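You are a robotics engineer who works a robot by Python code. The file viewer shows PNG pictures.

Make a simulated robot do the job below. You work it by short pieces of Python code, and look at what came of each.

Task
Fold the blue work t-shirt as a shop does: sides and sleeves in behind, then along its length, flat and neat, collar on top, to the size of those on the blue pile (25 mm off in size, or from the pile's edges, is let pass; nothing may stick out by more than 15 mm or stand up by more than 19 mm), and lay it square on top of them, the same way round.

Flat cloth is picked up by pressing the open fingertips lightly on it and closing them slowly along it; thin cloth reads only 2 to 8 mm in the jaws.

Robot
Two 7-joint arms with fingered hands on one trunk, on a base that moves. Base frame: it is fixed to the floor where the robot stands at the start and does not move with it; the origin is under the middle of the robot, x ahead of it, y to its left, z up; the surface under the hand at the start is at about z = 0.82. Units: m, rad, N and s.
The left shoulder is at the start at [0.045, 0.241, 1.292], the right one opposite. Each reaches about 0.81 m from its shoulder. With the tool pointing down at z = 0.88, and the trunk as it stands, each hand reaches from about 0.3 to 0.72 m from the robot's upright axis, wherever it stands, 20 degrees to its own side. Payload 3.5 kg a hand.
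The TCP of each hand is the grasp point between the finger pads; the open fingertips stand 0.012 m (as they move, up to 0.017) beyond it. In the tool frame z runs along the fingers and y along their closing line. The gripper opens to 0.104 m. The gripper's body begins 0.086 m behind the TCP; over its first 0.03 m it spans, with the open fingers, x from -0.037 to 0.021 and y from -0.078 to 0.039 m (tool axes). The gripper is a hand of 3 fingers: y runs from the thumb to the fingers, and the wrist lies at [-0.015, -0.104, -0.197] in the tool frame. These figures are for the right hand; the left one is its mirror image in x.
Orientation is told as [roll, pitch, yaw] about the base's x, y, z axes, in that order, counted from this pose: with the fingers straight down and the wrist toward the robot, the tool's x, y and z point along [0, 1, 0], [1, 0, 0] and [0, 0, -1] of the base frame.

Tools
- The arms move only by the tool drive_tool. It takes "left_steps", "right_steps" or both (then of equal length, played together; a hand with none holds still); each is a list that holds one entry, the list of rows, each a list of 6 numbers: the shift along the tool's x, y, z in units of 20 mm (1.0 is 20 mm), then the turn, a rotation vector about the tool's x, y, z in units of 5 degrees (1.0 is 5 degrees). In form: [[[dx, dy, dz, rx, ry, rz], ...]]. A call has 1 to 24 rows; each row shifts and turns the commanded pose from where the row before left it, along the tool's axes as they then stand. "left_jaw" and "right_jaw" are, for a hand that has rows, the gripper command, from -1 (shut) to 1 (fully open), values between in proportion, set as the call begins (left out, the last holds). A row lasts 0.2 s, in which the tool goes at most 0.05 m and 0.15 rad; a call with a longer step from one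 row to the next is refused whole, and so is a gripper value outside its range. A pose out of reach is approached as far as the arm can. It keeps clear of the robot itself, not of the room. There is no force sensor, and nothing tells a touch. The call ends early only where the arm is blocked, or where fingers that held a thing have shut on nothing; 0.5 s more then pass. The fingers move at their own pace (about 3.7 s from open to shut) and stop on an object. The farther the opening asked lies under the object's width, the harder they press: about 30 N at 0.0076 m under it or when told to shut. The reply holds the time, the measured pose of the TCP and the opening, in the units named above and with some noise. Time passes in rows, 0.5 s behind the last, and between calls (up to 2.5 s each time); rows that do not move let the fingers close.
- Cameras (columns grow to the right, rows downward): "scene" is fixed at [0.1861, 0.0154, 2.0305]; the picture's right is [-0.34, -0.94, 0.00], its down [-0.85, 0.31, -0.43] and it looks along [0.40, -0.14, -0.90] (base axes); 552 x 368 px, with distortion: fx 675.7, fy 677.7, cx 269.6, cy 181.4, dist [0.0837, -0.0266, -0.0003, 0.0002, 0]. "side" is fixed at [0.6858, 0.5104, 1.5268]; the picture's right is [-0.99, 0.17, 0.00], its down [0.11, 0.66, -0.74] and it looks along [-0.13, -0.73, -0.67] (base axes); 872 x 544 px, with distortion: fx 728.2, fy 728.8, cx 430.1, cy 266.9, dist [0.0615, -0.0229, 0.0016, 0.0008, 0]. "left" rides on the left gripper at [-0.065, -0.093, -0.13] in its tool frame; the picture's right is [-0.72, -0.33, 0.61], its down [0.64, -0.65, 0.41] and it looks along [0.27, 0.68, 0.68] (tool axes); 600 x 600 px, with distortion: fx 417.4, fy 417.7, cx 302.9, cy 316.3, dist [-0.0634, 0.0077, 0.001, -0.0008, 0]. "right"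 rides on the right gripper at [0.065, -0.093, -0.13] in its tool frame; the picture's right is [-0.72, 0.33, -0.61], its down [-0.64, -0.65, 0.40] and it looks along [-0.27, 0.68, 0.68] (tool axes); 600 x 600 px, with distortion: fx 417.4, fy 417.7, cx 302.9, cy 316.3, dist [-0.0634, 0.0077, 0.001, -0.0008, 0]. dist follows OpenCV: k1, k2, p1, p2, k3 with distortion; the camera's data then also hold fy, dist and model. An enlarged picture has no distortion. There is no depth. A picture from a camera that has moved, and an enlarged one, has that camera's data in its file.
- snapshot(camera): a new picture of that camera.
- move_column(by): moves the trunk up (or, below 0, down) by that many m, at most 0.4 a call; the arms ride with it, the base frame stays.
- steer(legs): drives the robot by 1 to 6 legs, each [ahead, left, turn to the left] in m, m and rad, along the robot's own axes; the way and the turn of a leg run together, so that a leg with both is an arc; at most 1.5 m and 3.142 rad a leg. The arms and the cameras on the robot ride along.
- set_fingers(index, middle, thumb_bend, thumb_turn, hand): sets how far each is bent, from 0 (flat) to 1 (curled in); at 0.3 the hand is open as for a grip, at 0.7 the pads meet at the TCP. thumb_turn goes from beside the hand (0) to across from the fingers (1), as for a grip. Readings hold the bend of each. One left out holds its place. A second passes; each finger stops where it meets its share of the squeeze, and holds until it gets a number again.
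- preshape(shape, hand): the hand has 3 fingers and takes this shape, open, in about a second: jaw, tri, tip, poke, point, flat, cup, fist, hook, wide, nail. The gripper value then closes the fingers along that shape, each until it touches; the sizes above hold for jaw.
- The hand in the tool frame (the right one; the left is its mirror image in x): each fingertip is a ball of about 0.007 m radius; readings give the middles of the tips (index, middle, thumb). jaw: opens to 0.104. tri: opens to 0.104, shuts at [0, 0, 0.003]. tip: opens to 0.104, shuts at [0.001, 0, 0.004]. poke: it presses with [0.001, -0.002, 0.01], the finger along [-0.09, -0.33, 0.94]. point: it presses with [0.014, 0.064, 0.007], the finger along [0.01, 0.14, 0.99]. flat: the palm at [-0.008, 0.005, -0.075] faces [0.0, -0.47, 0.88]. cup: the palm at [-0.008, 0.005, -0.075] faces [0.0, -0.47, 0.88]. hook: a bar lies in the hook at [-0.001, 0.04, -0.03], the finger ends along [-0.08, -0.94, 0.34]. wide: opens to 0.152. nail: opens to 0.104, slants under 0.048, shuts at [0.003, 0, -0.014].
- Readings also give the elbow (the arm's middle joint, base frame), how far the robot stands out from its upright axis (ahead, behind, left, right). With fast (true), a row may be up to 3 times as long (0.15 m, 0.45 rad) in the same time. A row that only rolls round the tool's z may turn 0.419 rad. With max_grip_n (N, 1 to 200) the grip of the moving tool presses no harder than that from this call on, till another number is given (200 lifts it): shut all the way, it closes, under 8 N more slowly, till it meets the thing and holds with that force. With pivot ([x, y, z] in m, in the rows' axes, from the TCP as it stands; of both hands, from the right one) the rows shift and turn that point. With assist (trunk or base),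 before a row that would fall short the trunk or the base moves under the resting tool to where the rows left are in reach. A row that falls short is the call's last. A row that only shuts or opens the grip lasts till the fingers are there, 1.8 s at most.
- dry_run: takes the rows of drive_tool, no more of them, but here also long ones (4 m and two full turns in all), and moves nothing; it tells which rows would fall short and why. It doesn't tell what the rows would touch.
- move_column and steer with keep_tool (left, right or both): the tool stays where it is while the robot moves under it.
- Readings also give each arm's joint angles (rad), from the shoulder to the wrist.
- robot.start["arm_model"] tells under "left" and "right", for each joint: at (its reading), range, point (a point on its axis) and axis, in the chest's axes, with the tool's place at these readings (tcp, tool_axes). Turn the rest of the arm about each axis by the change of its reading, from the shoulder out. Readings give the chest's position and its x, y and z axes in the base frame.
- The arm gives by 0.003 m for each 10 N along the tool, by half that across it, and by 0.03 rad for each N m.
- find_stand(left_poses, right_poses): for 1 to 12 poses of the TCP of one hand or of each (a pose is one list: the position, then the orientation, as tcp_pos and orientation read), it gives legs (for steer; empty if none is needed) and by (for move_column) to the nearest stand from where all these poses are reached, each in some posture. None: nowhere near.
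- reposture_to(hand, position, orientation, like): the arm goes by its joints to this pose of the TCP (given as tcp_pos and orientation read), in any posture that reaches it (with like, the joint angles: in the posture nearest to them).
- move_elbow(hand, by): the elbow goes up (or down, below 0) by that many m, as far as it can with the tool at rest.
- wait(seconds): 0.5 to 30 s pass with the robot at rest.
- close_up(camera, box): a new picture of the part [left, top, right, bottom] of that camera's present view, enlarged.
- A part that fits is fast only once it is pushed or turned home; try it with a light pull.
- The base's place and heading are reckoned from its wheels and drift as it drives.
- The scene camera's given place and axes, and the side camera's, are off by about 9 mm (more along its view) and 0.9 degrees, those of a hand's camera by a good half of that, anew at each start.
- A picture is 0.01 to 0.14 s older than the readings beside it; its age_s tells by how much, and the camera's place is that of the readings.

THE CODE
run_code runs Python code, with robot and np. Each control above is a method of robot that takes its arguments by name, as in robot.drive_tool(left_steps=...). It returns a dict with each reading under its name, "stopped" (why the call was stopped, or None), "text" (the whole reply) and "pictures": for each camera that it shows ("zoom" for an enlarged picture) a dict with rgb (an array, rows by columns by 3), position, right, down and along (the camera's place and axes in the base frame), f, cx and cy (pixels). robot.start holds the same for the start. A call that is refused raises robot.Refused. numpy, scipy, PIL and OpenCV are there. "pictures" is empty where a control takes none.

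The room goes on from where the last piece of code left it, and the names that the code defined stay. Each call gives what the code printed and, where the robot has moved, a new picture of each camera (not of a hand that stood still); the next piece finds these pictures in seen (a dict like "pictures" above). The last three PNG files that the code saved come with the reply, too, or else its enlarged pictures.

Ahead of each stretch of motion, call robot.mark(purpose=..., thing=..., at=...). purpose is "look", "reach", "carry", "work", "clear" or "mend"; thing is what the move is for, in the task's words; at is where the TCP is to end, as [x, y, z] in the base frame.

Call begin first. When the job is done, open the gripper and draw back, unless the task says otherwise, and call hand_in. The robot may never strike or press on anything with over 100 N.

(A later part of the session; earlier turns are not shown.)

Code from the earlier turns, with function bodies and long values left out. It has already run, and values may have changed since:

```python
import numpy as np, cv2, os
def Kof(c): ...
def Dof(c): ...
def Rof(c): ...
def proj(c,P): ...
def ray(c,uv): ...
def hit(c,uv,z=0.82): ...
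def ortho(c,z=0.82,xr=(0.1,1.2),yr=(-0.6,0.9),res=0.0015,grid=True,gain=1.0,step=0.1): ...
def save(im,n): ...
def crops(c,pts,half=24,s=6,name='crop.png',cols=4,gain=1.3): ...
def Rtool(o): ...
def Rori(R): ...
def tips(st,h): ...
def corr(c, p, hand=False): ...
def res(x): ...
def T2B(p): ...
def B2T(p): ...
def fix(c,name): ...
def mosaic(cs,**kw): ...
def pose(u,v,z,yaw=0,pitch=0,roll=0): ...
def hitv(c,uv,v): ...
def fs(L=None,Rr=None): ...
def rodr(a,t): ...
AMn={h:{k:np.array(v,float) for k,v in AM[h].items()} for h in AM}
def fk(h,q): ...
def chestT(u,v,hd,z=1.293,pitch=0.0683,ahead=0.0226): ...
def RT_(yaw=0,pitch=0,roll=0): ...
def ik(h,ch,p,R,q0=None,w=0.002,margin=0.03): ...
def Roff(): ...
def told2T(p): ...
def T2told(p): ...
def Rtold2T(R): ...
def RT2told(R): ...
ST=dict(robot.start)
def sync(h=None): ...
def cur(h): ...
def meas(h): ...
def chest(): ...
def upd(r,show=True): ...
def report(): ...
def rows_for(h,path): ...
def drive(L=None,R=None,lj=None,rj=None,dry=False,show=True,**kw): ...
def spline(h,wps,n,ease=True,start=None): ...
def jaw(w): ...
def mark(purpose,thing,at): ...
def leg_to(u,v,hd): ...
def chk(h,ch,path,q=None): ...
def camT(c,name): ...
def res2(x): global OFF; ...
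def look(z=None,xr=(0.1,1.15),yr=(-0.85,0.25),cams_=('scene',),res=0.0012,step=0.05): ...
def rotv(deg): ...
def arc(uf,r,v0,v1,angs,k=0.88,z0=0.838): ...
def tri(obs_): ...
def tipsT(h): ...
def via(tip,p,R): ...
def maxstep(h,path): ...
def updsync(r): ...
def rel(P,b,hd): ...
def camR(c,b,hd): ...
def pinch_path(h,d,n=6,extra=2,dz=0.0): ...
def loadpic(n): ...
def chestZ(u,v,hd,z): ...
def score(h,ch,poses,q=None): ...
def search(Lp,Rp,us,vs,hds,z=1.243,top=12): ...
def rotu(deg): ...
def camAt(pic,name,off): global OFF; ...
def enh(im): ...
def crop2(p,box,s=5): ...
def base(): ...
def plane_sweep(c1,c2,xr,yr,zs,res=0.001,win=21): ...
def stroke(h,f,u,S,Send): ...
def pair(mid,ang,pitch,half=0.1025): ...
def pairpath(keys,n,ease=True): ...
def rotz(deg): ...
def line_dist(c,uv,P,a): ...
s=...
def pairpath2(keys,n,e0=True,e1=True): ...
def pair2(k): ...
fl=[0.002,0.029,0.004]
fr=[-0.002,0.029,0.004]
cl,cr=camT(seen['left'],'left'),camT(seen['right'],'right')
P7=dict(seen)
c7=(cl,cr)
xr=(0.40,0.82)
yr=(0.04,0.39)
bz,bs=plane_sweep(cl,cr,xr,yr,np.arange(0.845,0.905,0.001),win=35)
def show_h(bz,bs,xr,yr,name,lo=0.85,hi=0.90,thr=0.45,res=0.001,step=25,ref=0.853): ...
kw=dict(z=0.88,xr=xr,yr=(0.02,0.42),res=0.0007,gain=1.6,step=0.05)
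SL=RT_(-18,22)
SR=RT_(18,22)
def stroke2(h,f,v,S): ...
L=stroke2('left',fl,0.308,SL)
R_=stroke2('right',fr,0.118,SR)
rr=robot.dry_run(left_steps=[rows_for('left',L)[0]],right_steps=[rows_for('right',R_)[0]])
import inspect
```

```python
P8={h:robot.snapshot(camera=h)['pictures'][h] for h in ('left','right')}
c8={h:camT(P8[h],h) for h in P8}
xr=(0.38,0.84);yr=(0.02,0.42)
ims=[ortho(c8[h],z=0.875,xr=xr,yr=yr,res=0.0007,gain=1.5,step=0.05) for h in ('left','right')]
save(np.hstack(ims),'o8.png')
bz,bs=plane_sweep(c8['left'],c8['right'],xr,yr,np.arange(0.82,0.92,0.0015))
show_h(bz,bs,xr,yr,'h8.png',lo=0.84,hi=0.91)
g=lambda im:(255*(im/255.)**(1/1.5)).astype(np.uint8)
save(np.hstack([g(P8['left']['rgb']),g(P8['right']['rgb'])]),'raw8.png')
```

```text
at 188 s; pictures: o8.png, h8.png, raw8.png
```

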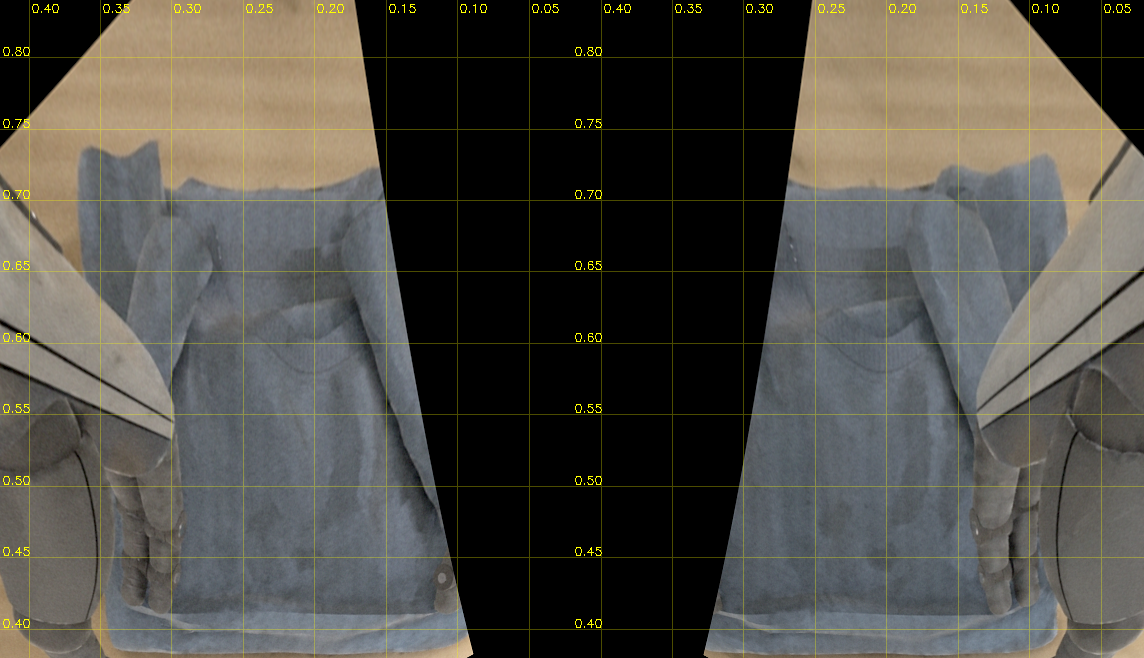

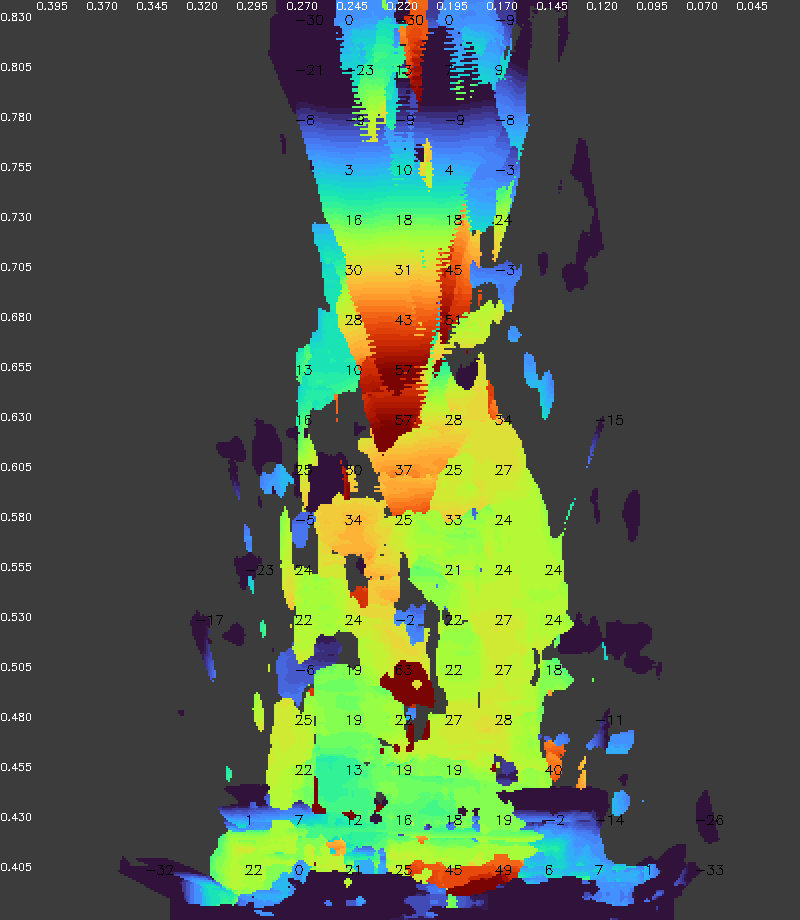

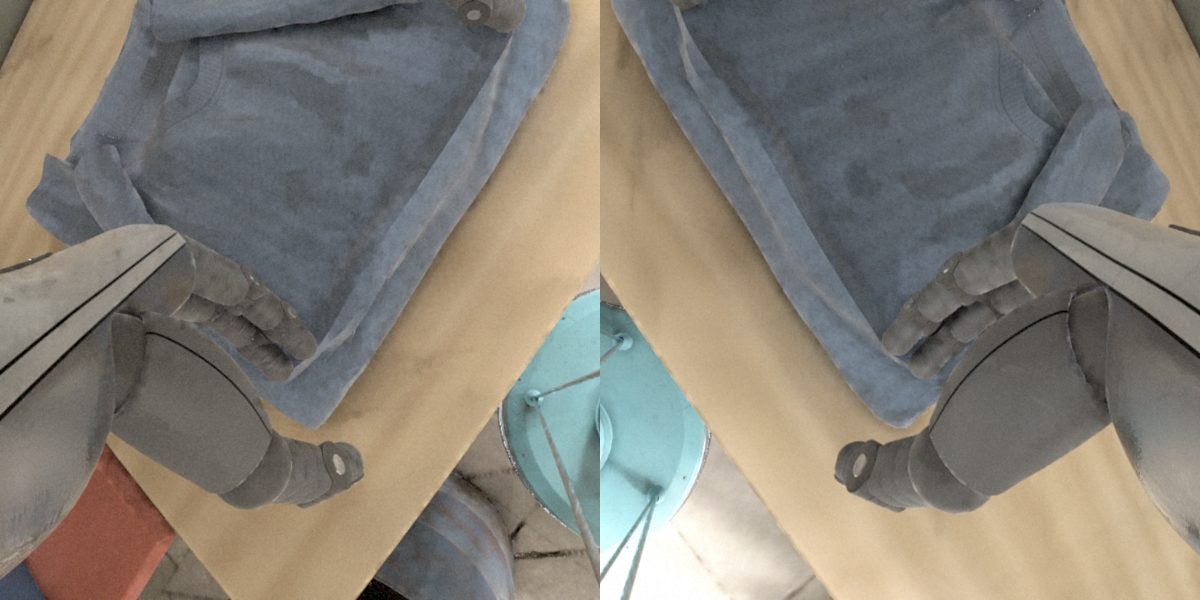

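```python
for h in ('left','right'): print(h,np.round(c8[h]['position'],3),np.round(c8[h]['along'],2))
Z={}
Z['l']=robot.close_up(camera='left',box=[0,0,300,300])['pictures']['zoom']
Z['r']=robot.close_up(camera='right',box=[300,0,600,300])['pictures']['zoom']
Z['l2']=robot.close_up(camera='left',box=[230,0,600,440])['pictures']['zoom']
def st(im):
    im=im.astype(np.float32); g_=im.mean(2); m=(im[:,:,2]>im[:,:,0]+5)
    lo,hi=np.percentile(g_[m],[0.5,99.7]); return np.clip((im-lo*0.8)/(hi*1.1-lo*0.8)*255,0,255).astype(np.uint8)
save(st(Z['l']['rgb']),'zl.png');save(st(Z['r']['rgb']),'zr.png');save(st(Z['l2']['rgb']),'zl2.png')
print(Z['l']['rgb'].shape)
```

```text
left [0.326 0.262 1.081] [ 0.44  0.14 -0.89]
right [0.328 0.16  1.073] [ 0.45 -0.13 -0.88]
(600, 600, 3)
at 188 s; pictures: zl.png, zr.png, zl2.png
```

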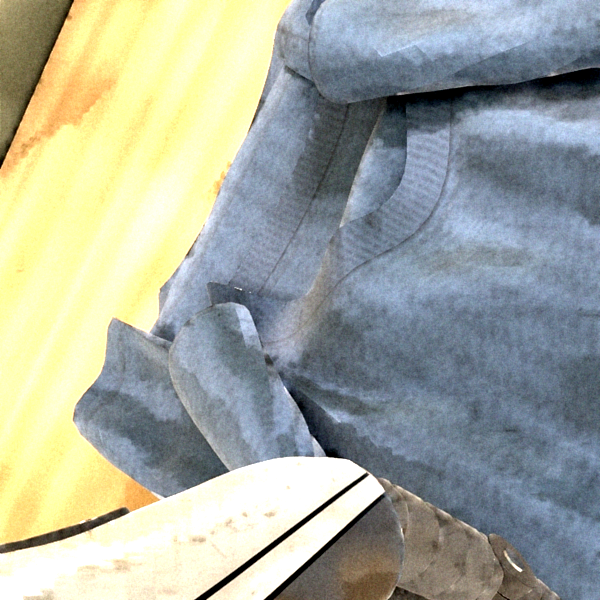

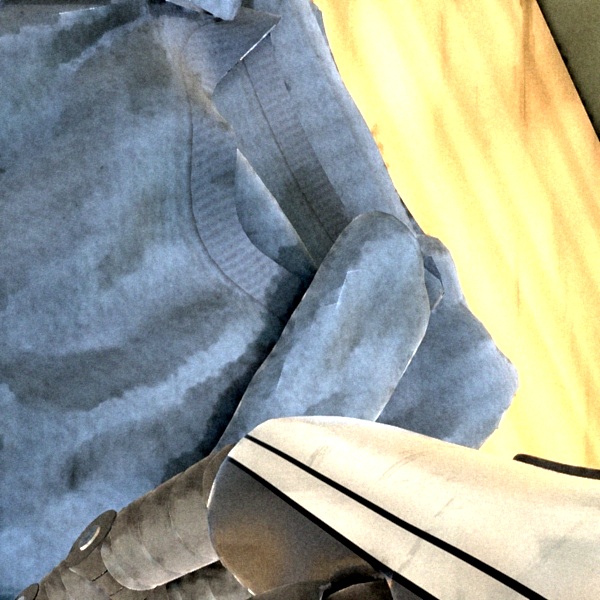

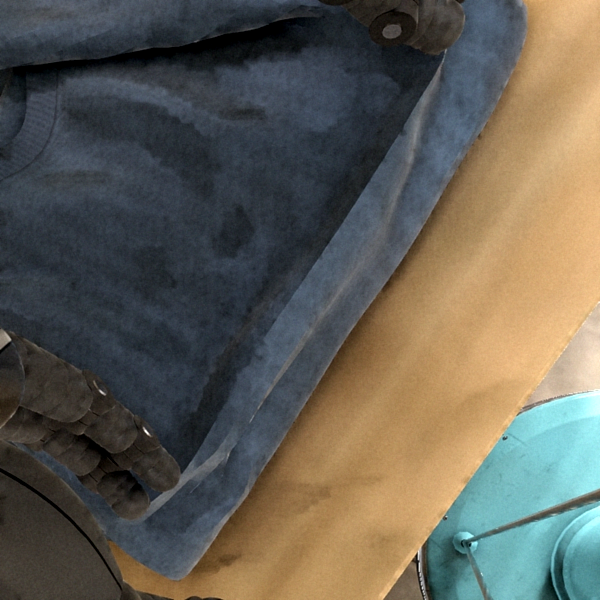

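```python
print(type(P7),P7.keys(),[np.round(c7[h]['position'],3) for h in c7])
ims=[ortho(c7[h],z=0.875,xr=xr,yr=yr,res=0.0007,gain=1.5,step=0.05) for h in ('left','right')]
save(np.hstack(ims),'o7.png')
save(np.hstack([g(P7['left']['rgb']),g(P7['right']['rgb'])]),'raw7.png')
s=robot.close_up(camera='scene',box=[0,240,160,368])['pictures']['zoom']
save(g(s['rgb']),'sc.png')
import os; print(sorted(os.listdir('.'))[-60:])
```

```text
Traceback (most recent call last):
  File "code107", line 1, in <module>
    print(type(P7),P7.keys(),[np.round(c7[h]['position'],3) for h in c7])
                                       ~~^^^
TypeError: tuple indices must be integers or slices, not dict
at 188 s; pictures: none, as the robot has not moved
```

```python
print([np.round(c['position'],3) for c in c7])
ims=[ortho(c,z=0.875,xr=xr,yr=yr,res=0.0007,gain=1.5,step=0.05) for c in c7]
save(np.hstack(ims),'o7.png')
save(np.hstack([g(c['rgb']) for c in c7]),'raw7.png')
s=robot.close_up(camera='scene',box=[0,240,160,368])['pictures']['zoom']
save(g(s['rgb']),'sc.png')
import os; print(sorted(os.listdir('.'))[-80:])
```

```text
[array([0.429, 0.265, 1.053]), array([0.435, 0.151, 1.046])]
['.link', '.mark', '.new', '.shown', 'c1.png', 'c2.png', 'c3.png', 'c5.png', 'h8.png', 'now.json', 'o1.png', 'o2.png', 'o3.png', 'o7.png', 'o8.png', 'o_l.png', 'o_left.png', 'o_right.png', 'o_scene.png', 'o_side.png', 'o_z1.png', 'pics', 'printed.txt', 'raw7.png', 'raw8.png', 'sc.png', 't_scene.png', 't_side.png', 'trunk.png', 'z.png', 'z1.png', 'z2.png', 'z3.png', 'zl.png', 'zl2.png', 'zr.png']
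at 188 s; pictures: o7.png, raw7.png, sc.png
```

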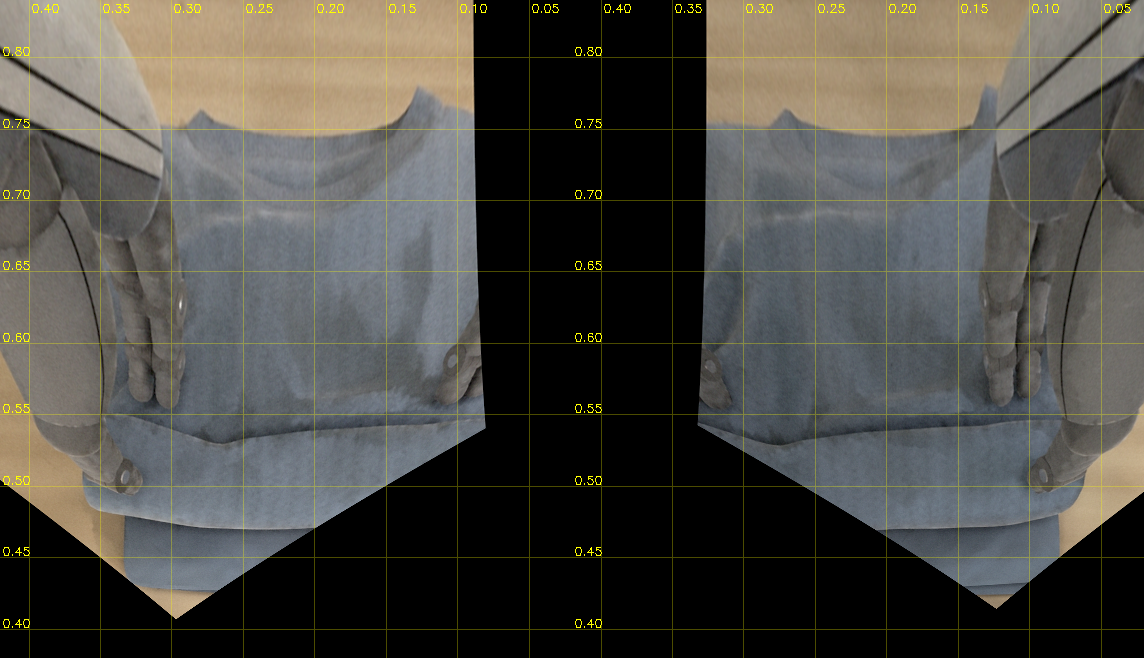

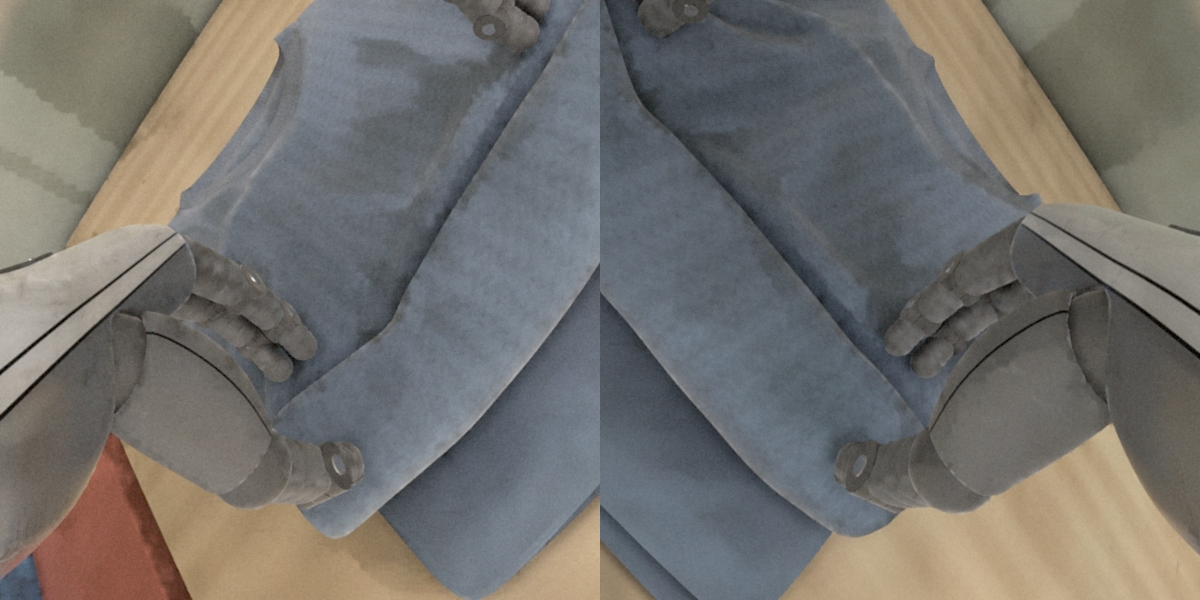

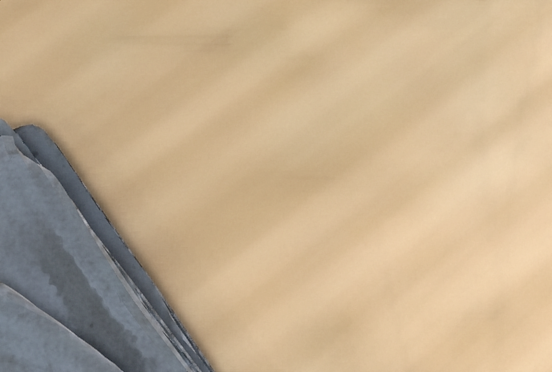

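```python
from matplotlib.path import Path
MASK={}
m=np.zeros((600,600),np.uint8)
cv2.fillPoly(m,[np.array([[0,258],[60,250],[130,220],[185,222],[200,238],[260,262],[322,345],[300,385],[275,390],[280,432],[365,440],[368,490],[290,515],[220,500],[110,450],[70,520],[0,580]])],1)
MASK['left']=m; MASK['right']=m[:,::-1].copy()
HC={}
for h in ('left','right'):
    p,R=meas(h); c=c8[h]
    HC[h]={k:(R.T@(np.array(c[k])-p) if k=='position' else R.T@np.array(c[k])) for k in ('position','right','down','along')}
def vcam(h,p,R):
    c=dict(c8[h]); c['position']=np.array(p)+R@HC[h]['position']
    for k in ('right','down','along'): c[k]=R@HC[h][k]
    return c
def visf(h,p,R,pts):
    uv=proj(vcam(h,p,R),pts); ok=(uv>8).all(1)&(uv<592).all(1)
    ii=np.clip(uv.astype(int),0,599); ok&=MASK[h][ii[:,1],ii[:,0]]==0
    return ok
U,V=np.meshgrid(np.linspace(0.39,0.79,11),np.linspace(0.06,0.37,9),indexing='ij'); pts=np.c_[U.ravel(),V.ravel(),np.full(U.size,0.865)]
res_=[]
for u in np.arange(0.35,0.66,0.05):
  for v in np.arange(0.28,0.48,0.04):
    for z in (0.95,1.0,1.05,1.1):
      for yaw in range(-75,30,15):
        for pitch in (-10,0,10,22,35):
            ok=visf('left',[u,v,z],rotz(yaw)@rotv(pitch)@RT_(0),pts); res_.append((ok.mean(),u,v,z,yaw,pitch))
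res_=np.array(res_)
for z in (0.95,1.0,1.05,1.1):
    a=res_[res_[:,3]==z]; a=a[np.argsort(-a[:,0])[:6]]; print(np.round(a,2))
```

```text
[[  0.93   0.35   0.4    0.95 -15.   -10.  ]
 [  0.9    0.35   0.44   0.95 -30.   -10.  ]
 [  0.9    0.35   0.36   0.95 -15.     0.  ]
 [  0.88   0.35   0.44   0.95 -30.     0.  ]
 [  0.88   0.35   0.44   0.95 -15.   -10.  ]
 [  0.88   0.4    0.44   0.95 -30.   -10.  ]]
[[  0.94   0.35   0.44   1.   -30.     0.  ]
 [  0.94   0.35   0.4    1.   -15.     0.  ]
 [  0.92   0.35   0.4    1.   -15.   -10.  ]
 [  0.91   0.4    0.44   1.   -30.     0.  ]
 [  0.91   0.35   0.32   1.     0.     0.  ]
 [  0.9    0.35   0.32   1.     0.   -10.  ]]
[[  0.96   0.35   0.4    1.05 -15.    10.  ]
 [  0.94   0.4    0.44   1.05 -30.    10.  ]
 [  0.94   0.35   0.4    1.05 -15.     0.  ]
 [  0.94   0.35   0.44   1.05 -30.    10.  ]
 [  0.92   0.35   0.44   1.05 -30.     0.  ]
 [  0.92   0.35   0.36   1.05 -15.    10.  ]]
[[  0.96   0.35   0.4    1.1  -15.    10.  ]
 [  0.95   0.35   0.44   1.1  -30.    10.  ]
 [  0.95   0.35   0.36   1.1  -15.    22.  ]
 [  0.94   0.4    0.44   1.1  -30.    10.  ]
 [  0.94   0.35   0.36   1.1  -15.    10.  ]
 [  0.94   0.4    0.36   1.1  -15.    22.  ]]
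at 188 s; pictures: none, as the robot has not moved
```

```python
pl=np.array([0.42,0.41,1.0]);pr=np.array([0.42,0.014,1.0])
L=spline('left',[(pl,rotz(-30)@rotv(10)@RT_(0))],7);R=spline('right',[(pr,rotz(30)@rotv(10)@RT_(0))],7)
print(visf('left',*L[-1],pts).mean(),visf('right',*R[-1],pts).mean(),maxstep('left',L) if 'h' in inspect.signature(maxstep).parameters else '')
t=robot.dry_run(left_steps=[rows_for('left',L)[0]],right_steps=[rows_for('right',R)[0]])['text'];print(t)
if t.startswith('every'):
    mark('mend','blue work t-shirt',pl)
    drive(L,R)
    P9={h:robot.snapshot(camera=h)['pictures'][h] for h in ('left','right')}
    c9={h:camT(P9[h],h) for h in P9}
    ims=[ortho(c9[h],z=0.87,xr=xr,yr=yr,res=0.0007,gain=1.5,step=0.05) for h in ('left','right')]
    save(np.hstack(ims),'o9.png')
```

```text
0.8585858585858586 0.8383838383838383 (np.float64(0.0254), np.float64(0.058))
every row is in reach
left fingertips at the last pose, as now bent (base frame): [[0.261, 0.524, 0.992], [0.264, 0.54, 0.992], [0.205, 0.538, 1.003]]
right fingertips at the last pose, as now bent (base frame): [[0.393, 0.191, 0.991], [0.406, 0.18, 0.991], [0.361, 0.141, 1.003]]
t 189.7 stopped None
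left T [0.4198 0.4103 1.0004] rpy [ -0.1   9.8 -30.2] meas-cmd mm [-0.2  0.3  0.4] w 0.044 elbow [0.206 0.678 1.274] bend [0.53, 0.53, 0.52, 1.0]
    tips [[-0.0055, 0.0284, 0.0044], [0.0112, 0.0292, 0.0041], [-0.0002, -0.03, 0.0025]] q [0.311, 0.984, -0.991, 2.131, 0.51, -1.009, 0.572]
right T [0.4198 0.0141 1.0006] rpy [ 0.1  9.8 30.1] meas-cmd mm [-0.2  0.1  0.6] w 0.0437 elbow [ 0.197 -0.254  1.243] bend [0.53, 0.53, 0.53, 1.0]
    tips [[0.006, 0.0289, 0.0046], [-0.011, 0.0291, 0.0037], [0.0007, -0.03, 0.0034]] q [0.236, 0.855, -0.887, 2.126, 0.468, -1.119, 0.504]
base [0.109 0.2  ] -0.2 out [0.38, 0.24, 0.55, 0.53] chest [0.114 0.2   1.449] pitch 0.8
at 190 s; pictures: scene, right, left, side, o9.png
```

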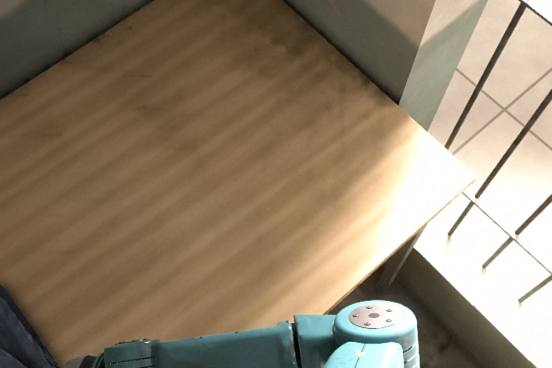

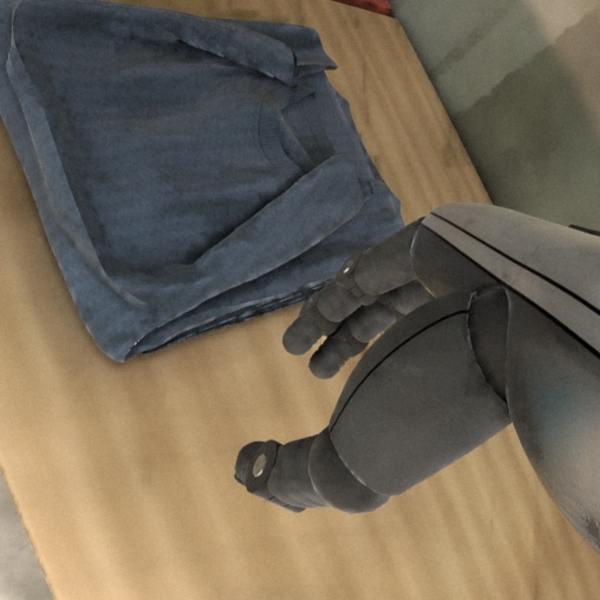

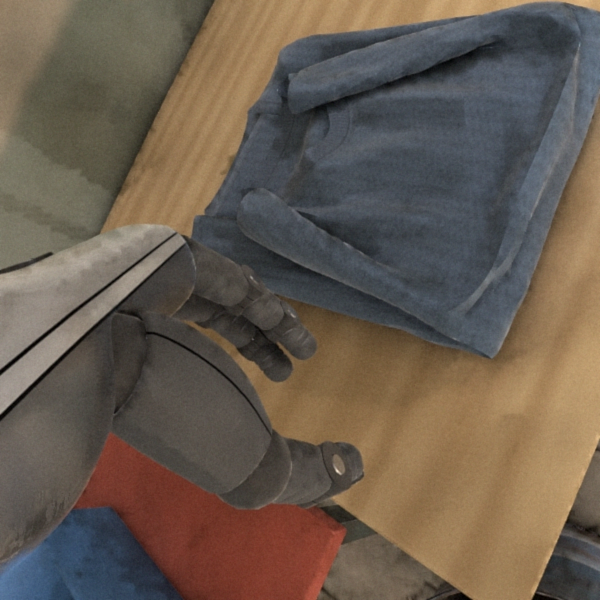

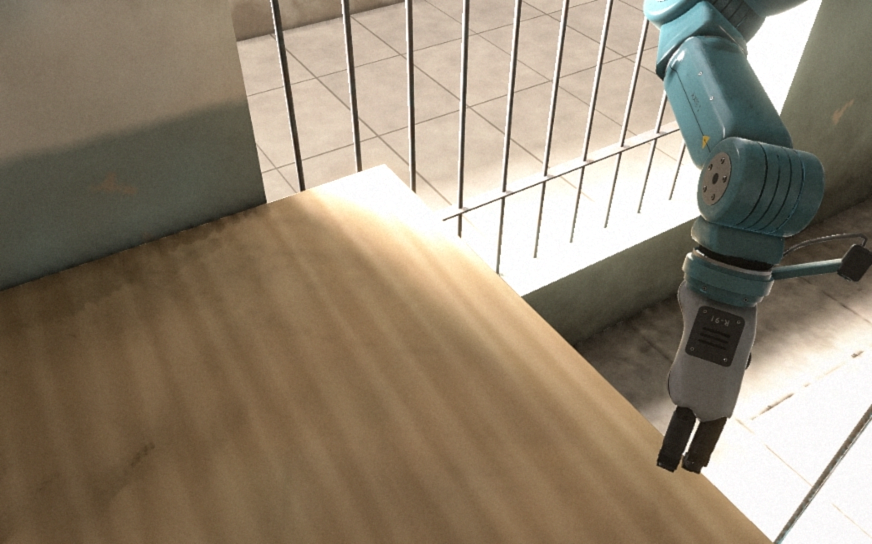

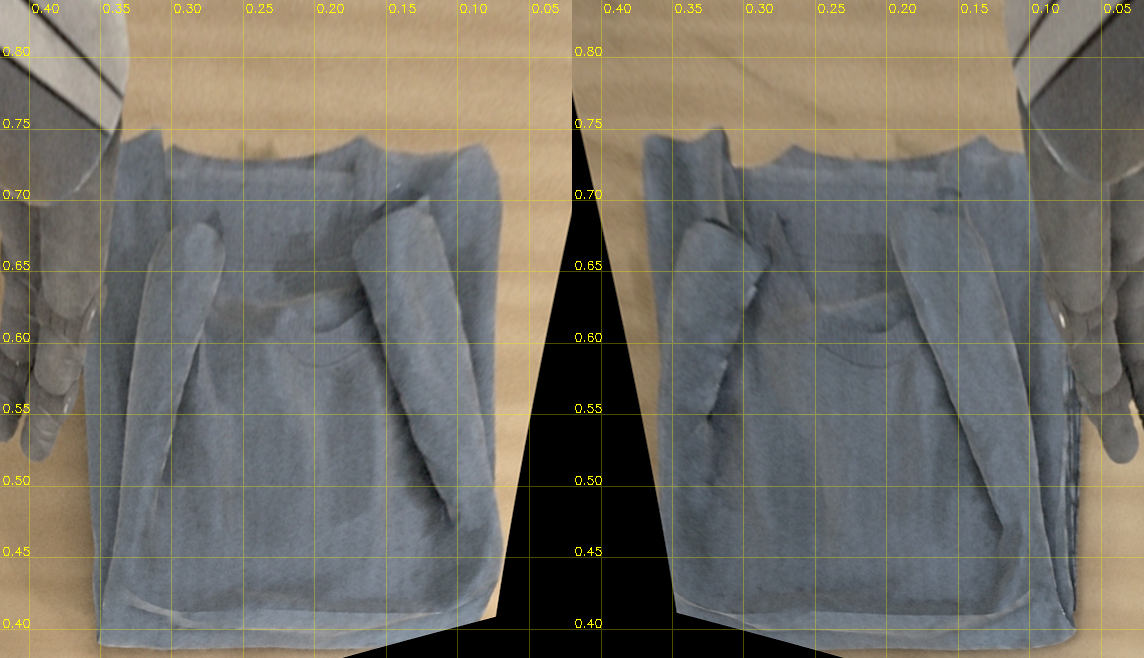

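```python
bz,bs=plane_sweep(c9['left'],c9['right'],xr,yr,np.arange(0.825,0.925,0.001),win=19)
show_h(bz,bs,xr,yr,'h9.png',lo=0.845,hi=0.915,thr=0.4,step=20)
Z9={}
Z9['l']=robot.close_up(camera='left',box=[180,10,440,270])['pictures']['zoom']
Z9['r']=robot.close_up(camera='right',box=[170,10,430,270])['pictures']['zoom']
Z9['l2']=robot.close_up(camera='left',box=[240,0,600,360])['pictures']['zoom']
Z9['r2']=robot.close_up(camera='right',box=[0,0,370,370])['pictures']['zoom']
save(np.hstack([st(Z9['l']['rgb']),st(Z9['r']['rgb'])]),'zl.png');save(np.hstack([st(Z9['l2']['rgb']),st(Z9['r2']['rgb'])]),'zr.png')
```

```text
at 190 s; pictures: h9.png, zl.png, zr.png
```

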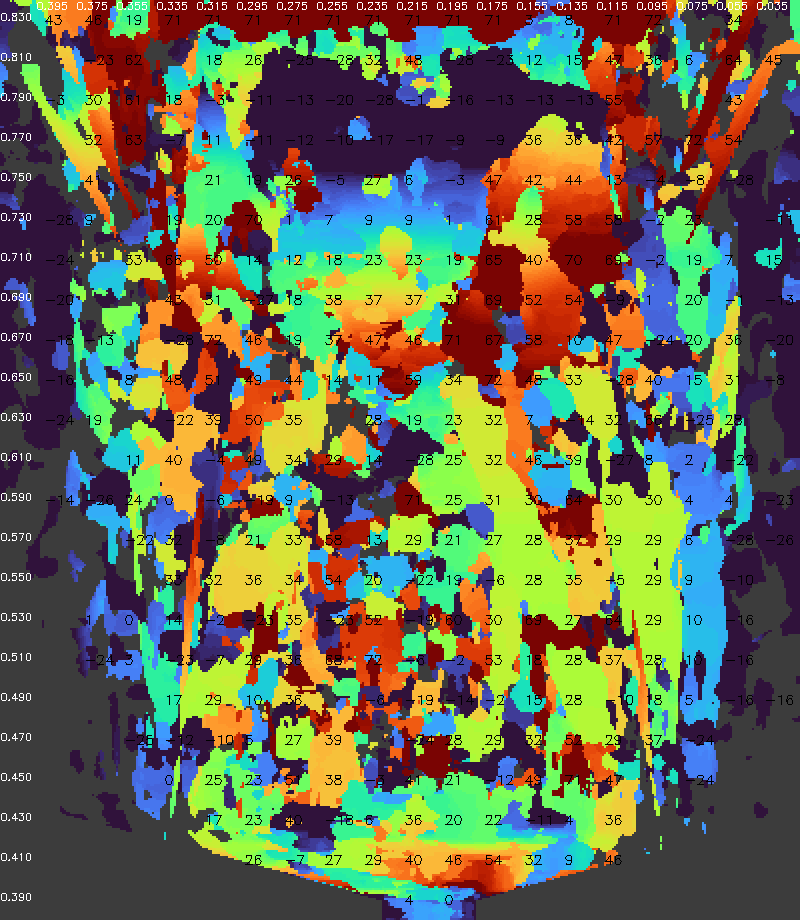

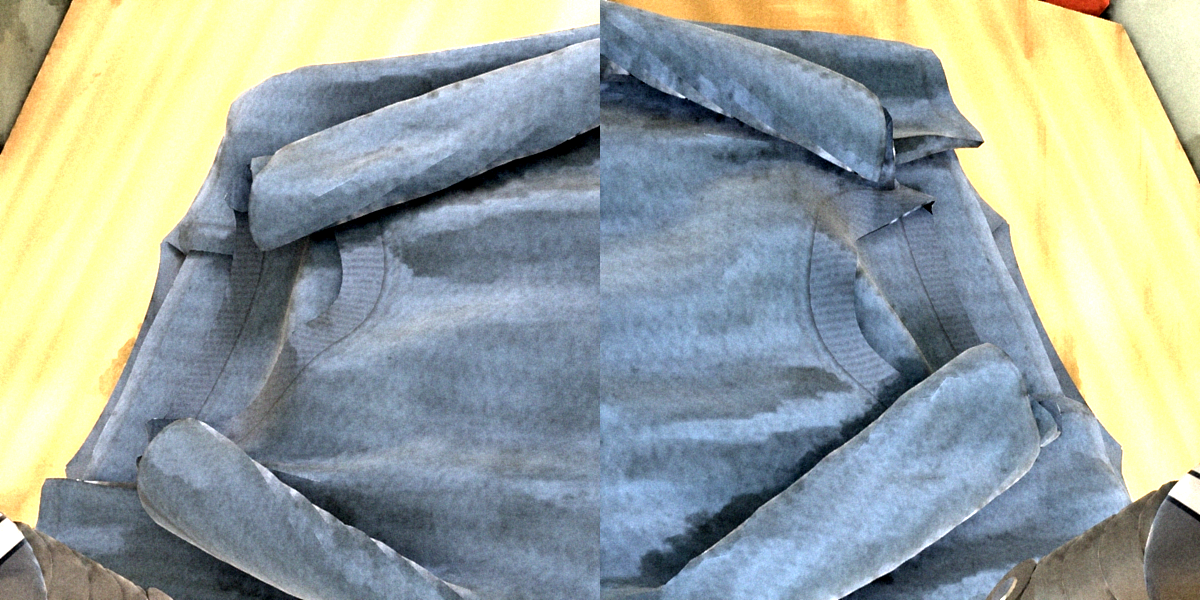

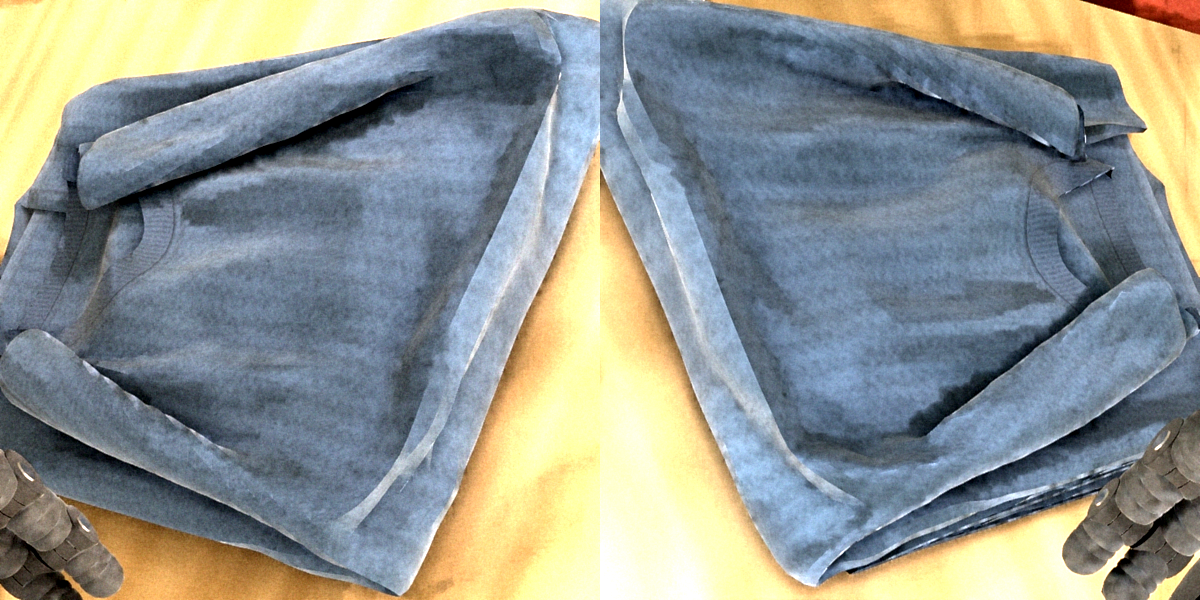

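```python
cz={'l':camT(Z9['l'],'left'),'r':camT(Z9['r'],'right'),'l2':camT(Z9['l2'],'left'),'r2':camT(Z9['r2'],'right')}
for n,a,b in [('R roll inner far',(258,247),(385,345)),('R roll outer far',(268,155),(438,440)),('L roll inner far',(195,420),(292,188)),('L roll outer far',(140,475),(283,100)),('L collar tip',(150,422),(333,205)),('front neck seam',(386,255),(211,295)),('L hem flap corner',(45,481),(381,147)),('pile collar R',(163,242),(505,425)),('pile collar L',(66,470),(405,215))]:
    print(n,tri([(cz['l'],a),(cz['r'],b)]))
ims=[st(ortho(cz[k],z=0.89,xr=(0.50,0.78),yr=(0.05,0.39),res=0.0006,gain=1.0,step=0.02,grid=False)) for k in ('l','r')]
def gridon(im,xr,yr,res,step):
    ov=im.copy()
    for x in np.arange(np.ceil(xr[0]/step)*step,xr[1],step):
        r=int(round((xr[1]-x)/res)); cv2.line(ov,(0,r),(im.shape[1],r),(255,255,0),1)
        for I in (im,ov): cv2.putText(I,'%.2f'%x,(2,r-2),0,0.35,(255,0,0),1)
    for y in np.arange(np.ceil(yr[0]/step)*step,yr[1],step):
        q=int(round((yr[1]-y)/res)); cv2.line(ov,(q,0),(q,im.shape[0]),(255,255,0),1)
        for I in (im,ov): cv2.putText(I,'%.2f'%y,(q-12,12),0,0.35,(255,0,0),1)
    return cv2.addWeighted(im,0.8,ov,0.2,0)
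save(np.hstack([gridon(i,(0.50,0.78),(0.05,0.39),0.0006,0.02) for i in ims]),'o1.png')
```

```text
R roll inner far (array([0.6517, 0.1843, 0.8881]), [[-5.7, -3.4], [-6.0, 3.2]])
R roll outer far (array([0.6659, 0.1382, 0.8874]), [[3.5, 2.1], [3.7, -2.0]])
L roll inner far (array([0.6477, 0.2685, 0.8823]), [[-4.2, -2.2], [-4.1, 2.4]])
L roll outer far (array([0.6523, 0.3031, 0.8945]), [[-5.0, -2.6], [-4.8, 3.0]])
L collar tip (array([0.6844, 0.27  , 0.8736]), [[0.2, 0.1], [0.2, -0.1]])
front neck seam (array([0.558 , 0.2022, 0.9031]), [[0.6, 0.3], [0.6, -0.3]])
L hem flap corner (array([0.7467, 0.3105, 0.8709]), [[1.2, 0.6], [1.1, -0.8]])
pile collar R (array([0.7692, 0.1539, 0.8517]), [[0.6, 0.4], [0.6, -0.3]])
pile collar L (array([0.7796, 0.2927, 0.8422]), [[-2.1, -1.1], [-2.1, 1.3]])
at 190 s; pictures: o1.png
```

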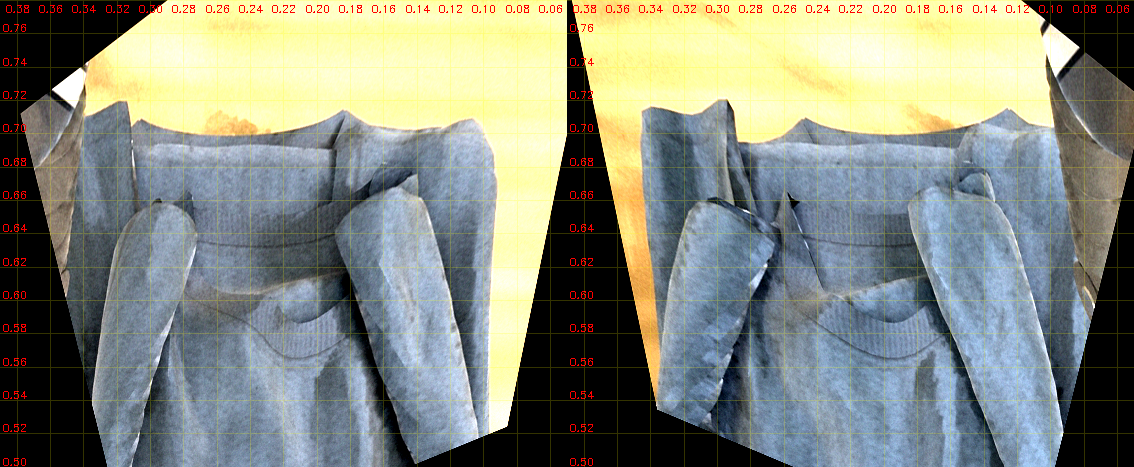

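```python
fs=sorted(os.listdir('pics')); sc=[f for f in fs if 'scene' in f]
ns=[f[:-4] for f in sc if f.endswith('png')]
sel=[n for n in ns if int(n[:3]) in (1,2,135,147,159,166,172,179,187,194,197,204,207,216,221,230)]
sel=[ns[0]]+[n for n in sel if n!=ns[0]][-14:]
T=[]
for n in sel:
    im=ortho(camT(loadpic(n),'scene'),z=0.825,xr=(0.35,1.05),yr=(-0.75,0.15),res=0.0024,gain=1.7,grid=False); cv2.putText(im,n,(5,15),0,0.5,(255,0,0),1);T.append(im)
while len(T)%4: T.append(T[0]*0)
save(np.vstack([np.hstack(T[i:i+4]) for i in range(0,len(T),4)]),'hist.png')
```

```text
at 190 s; pictures: hist.png
```

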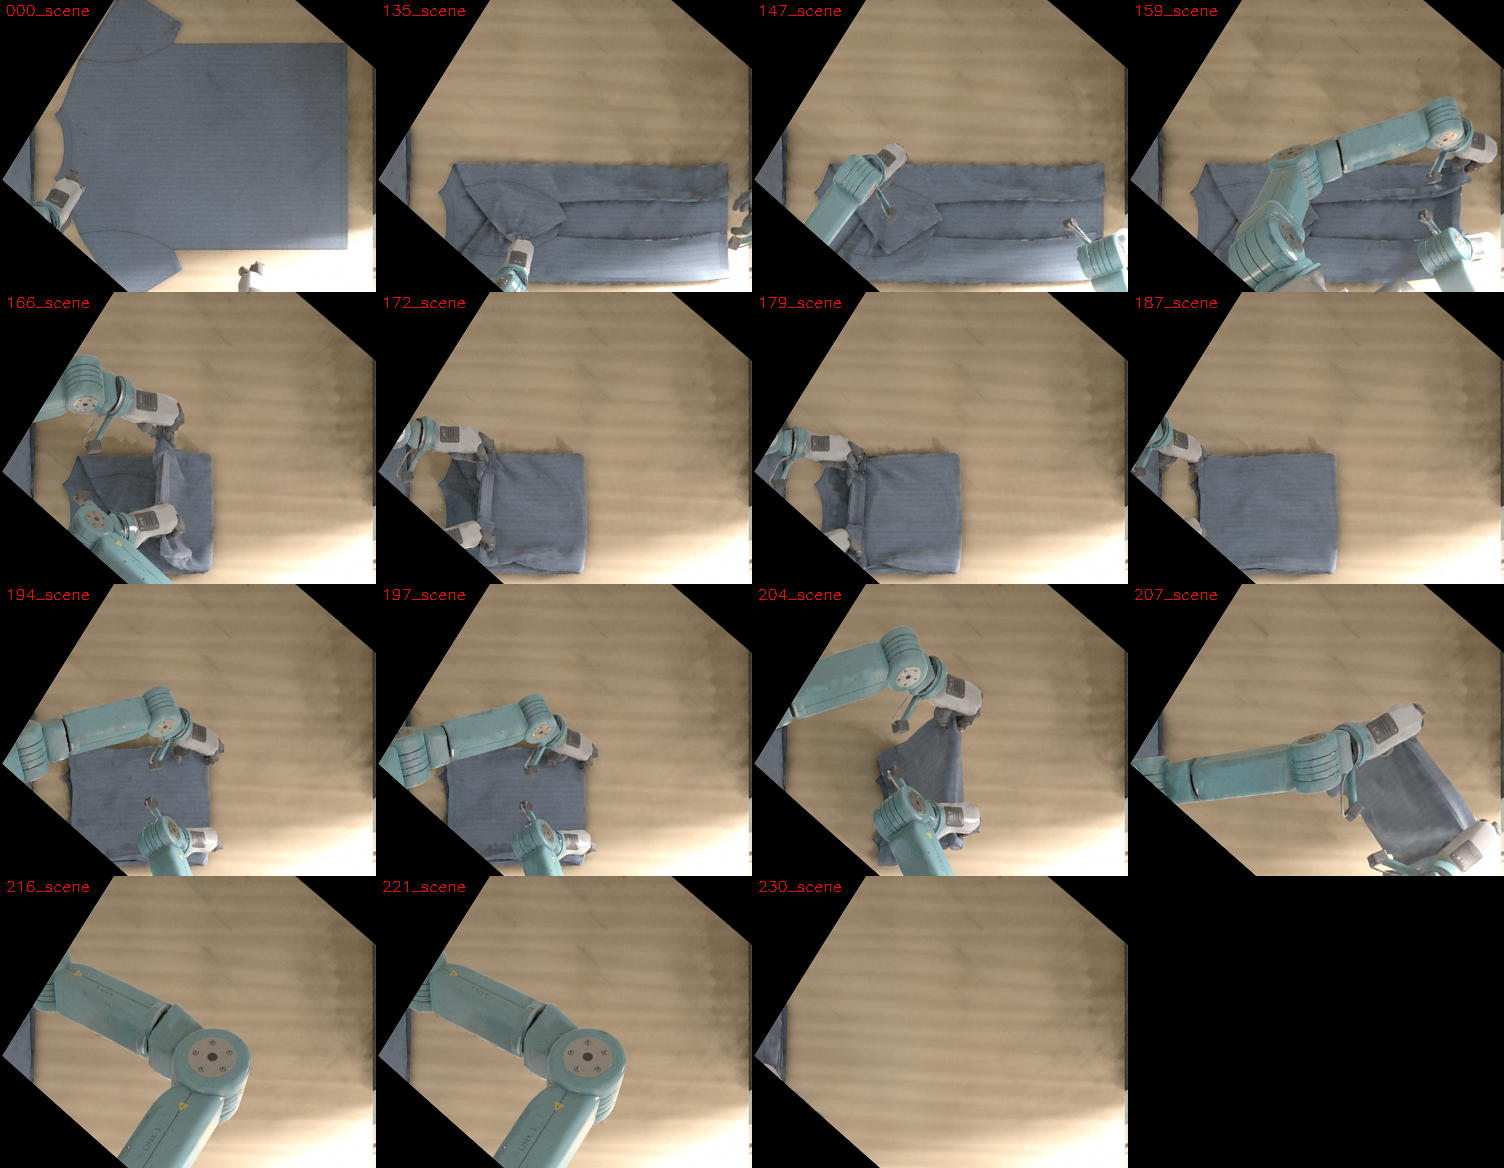

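```python
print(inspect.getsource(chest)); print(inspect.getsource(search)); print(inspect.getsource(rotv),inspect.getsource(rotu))
for h in ('left','right'): print(np.round(AMn[h]['range'],2).tolist()); print(np.round(AMn[h]['point'],3) if 'point' in AMn[h] else AMn[h].keys())
print(chest())
```

```text
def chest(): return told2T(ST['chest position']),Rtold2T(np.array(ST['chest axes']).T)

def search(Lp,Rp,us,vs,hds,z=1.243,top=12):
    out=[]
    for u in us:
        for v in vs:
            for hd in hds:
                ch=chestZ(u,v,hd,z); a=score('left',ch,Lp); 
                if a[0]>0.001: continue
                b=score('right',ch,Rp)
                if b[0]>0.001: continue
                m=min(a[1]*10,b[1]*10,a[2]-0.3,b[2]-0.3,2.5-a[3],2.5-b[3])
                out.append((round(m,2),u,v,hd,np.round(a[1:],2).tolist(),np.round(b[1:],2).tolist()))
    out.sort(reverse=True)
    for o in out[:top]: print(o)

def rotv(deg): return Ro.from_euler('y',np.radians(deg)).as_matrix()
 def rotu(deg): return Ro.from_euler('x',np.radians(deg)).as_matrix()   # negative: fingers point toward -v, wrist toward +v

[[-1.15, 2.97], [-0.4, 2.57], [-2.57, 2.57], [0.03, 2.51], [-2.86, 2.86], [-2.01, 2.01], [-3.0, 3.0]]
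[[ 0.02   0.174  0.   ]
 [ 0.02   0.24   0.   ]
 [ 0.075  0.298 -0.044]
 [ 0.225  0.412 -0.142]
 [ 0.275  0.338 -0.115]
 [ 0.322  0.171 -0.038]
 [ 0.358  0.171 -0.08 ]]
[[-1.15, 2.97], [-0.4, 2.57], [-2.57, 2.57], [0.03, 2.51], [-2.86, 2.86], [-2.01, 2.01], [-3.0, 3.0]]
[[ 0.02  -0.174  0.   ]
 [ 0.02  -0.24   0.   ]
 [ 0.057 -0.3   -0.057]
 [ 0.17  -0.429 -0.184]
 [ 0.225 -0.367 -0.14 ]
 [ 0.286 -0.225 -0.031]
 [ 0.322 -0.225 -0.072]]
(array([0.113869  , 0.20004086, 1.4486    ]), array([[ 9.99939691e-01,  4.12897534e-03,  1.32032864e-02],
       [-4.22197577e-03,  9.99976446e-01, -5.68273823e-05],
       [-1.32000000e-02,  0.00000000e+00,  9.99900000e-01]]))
at 190 s; pictures: none, as the robot has not moved
```

```python
def lat(h,p,yaw=90,fwd=0,inw=0):
    # yaw: toe-in; fwd: fingers lean away from the robot; inw: fingers lean toward the middle
    s=1 if h=='right' else -1
    return (np.array(p,float), rotv(-fwd)@rotu(s*inw)@rotz(s*yaw)@RT_(0))
print(np.round(lat('right',[0,0,0],90,20,20)[1],2))
for cz_ in (1.2,1.25,1.3):
  for bu in (0.109,0.135):
    ch=chestZ(bu,0.2,0,cz_)
    for fwd in (0,15,25):
        o=[]
        for h,p0,p1 in (('left',[0.632,0.285,0.885],[0.728,0.35,0.88]),('right',[0.632,0.165,0.885],[0.728,0.08,0.88])):
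            q=np.array(ST[h+'_joint angles'])
            q,e0,_=ik(h,ch,*lat(h,p0,90,fwd*0.4,0),q); q1,e1,pt=ik(h,ch,*lat(h,p1,90,fwd,30),q); q2,e2,pt=ik(h,ch,*lat(h,p1,90,fwd,0),q)
            o.append('%s e %.0f %.0f %.0f elb %.2f %.2f q6 %.2f %.2f'%(h[0],e0*1000,e1*1000,e2*1000,q[3],q1[3],q[5],q1[5]))
        print(cz_,bu,fwd,o)
```

```text
[[-0.94 -0.12  0.32]
 [ 0.    0.94  0.34]
 [-0.34  0.32 -0.88]]
1.2 0.109 0 ['l e 0 21 0 elb 1.36 0.20 q6 -1.43 -1.54', 'r e 0 17 0 elb 1.31 0.20 q6 -1.45 -1.51']
1.2 0.109 15 ['l e 0 0 0 elb 1.48 0.42 q6 -1.34 -1.47', 'r e 0 0 0 elb 1.43 0.52 q6 -1.37 -1.44']
1.2 0.109 25 ['l e 0 0 0 elb 1.56 0.73 q6 -1.27 -1.38', 'r e 0 0 0 elb 1.51 0.78 q6 -1.31 -1.35']
1.2 0.135 0 ['l e 0 1 0 elb 1.51 0.25 q6 -1.41 -1.57', 'r e 0 0 0 elb 1.46 0.40 q6 -1.44 -1.53']
1.2 0.135 15 ['l e 0 0 0 elb 1.62 0.81 q6 -1.32 -1.42', 'r e 0 0 0 elb 1.57 0.86 q6 -1.36 -1.40']
1.2 0.135 25 ['l e 0 0 0 elb 1.69 0.98 q6 -1.25 -1.33', 'r e 0 0 0 elb 1.64 1.02 q6 -1.30 -1.32']
1.25 0.109 0 ['l e 0 44 16 elb 1.19 0.20 q6 -1.36 -1.46', 'r e 0 41 16 elb 1.14 0.20 q6 -1.36 -1.43']
1.25 0.109 15 ['l e 0 21 0 elb 1.33 0.20 q6 -1.26 -1.42', 'r e 0 18 0 elb 1.28 0.20 q6 -1.28 -1.38']
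1.25 0.109 25 ['l e 0 8 0 elb 1.40 0.21 q6 -1.19 -1.39', 'r e 0 5 0 elb 1.36 0.21 q6 -1.21 -1.36']
1.25 0.135 0 ['l e 0 25 0 elb 1.36 0.20 q6 -1.33 -1.50', 'r e 0 22 0 elb 1.31 0.20 q6 -1.35 -1.47']
1.25 0.135 15 ['l e 0 3 0 elb 1.47 0.23 q6 -1.23 -1.45', 'r e 0 0 0 elb 1.43 0.35 q6 -1.26 -1.41']
1.25 0.135 25 ['l e 0 0 0 elb 1.54 0.62 q6 -1.16 -1.35', 'r e 0 0 0 elb 1.50 0.69 q6 -1.20 -1.32']
1.3 0.109 0 ['l e 0 69 38 elb 0.96 0.20 q6 -1.29 -1.38', 'r e 0 66 39 elb 0.89 0.20 q6 -1.28 -1.35']
1.3 0.109 15 ['l e 0 48 1 elb 1.12 0.20 q6 -1.19 -1.34', 'r e 0 45 1 elb 1.06 0.20 q6 -1.19 -1.30']
1.3 0.109 25 ['l e 0 35 0 elb 1.21 0.20 q6 -1.11 -1.31', 'r e 0 32 0 elb 1.15 0.20 q6 -1.12 -1.28']
1.3 0.135 0 ['l e 0 51 19 elb 1.15 0.20 q6 -1.27 -1.42', 'r e 0 48 19 elb 1.10 0.20 q6 -1.27 -1.38']
1.3 0.135 15 ['l e 0 29 0 elb 1.28 0.20 q6 -1.16 -1.37', 'r e 0 26 0 elb 1.23 0.20 q6 -1.18 -1.34']
1.3 0.135 25 ['l e 0 17 0 elb 1.36 0.20 q6 -1.09 -1.35', 'r e 0 14 0 elb 1.31 0.20 q6 -1.11 -1.31']
at 190 s; pictures: none, as the robot has not moved
```

```python
lf=[f[:-4] for f in sorted(os.listdir('pics')) if f.endswith('left.png')]; print(lf[-22:])
T=[]
for n in lf[-16:]:
    im=cv2.resize(g(loadpic(n)['rgb']),(375,375)); cv2.putText(im,n,(5,15),0,0.5,(255,0,0),1);T.append(im)
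save(np.vstack([np.hstack(T[i:i+4]) for i in range(0,len(T),4)]),'hist.png')
```

```text
['179_left', '183_left', '187_left', '189_left', '192_left', '195_left', '197_left', '201_left', '204_left', '207_left', '214_left', '216_left', '219_left', '221_left', '224_left', '230_left', '236_left', '239_left', '242_left', '243_left', '251_left', '253_left']
at 190 s; pictures: hist.png
```

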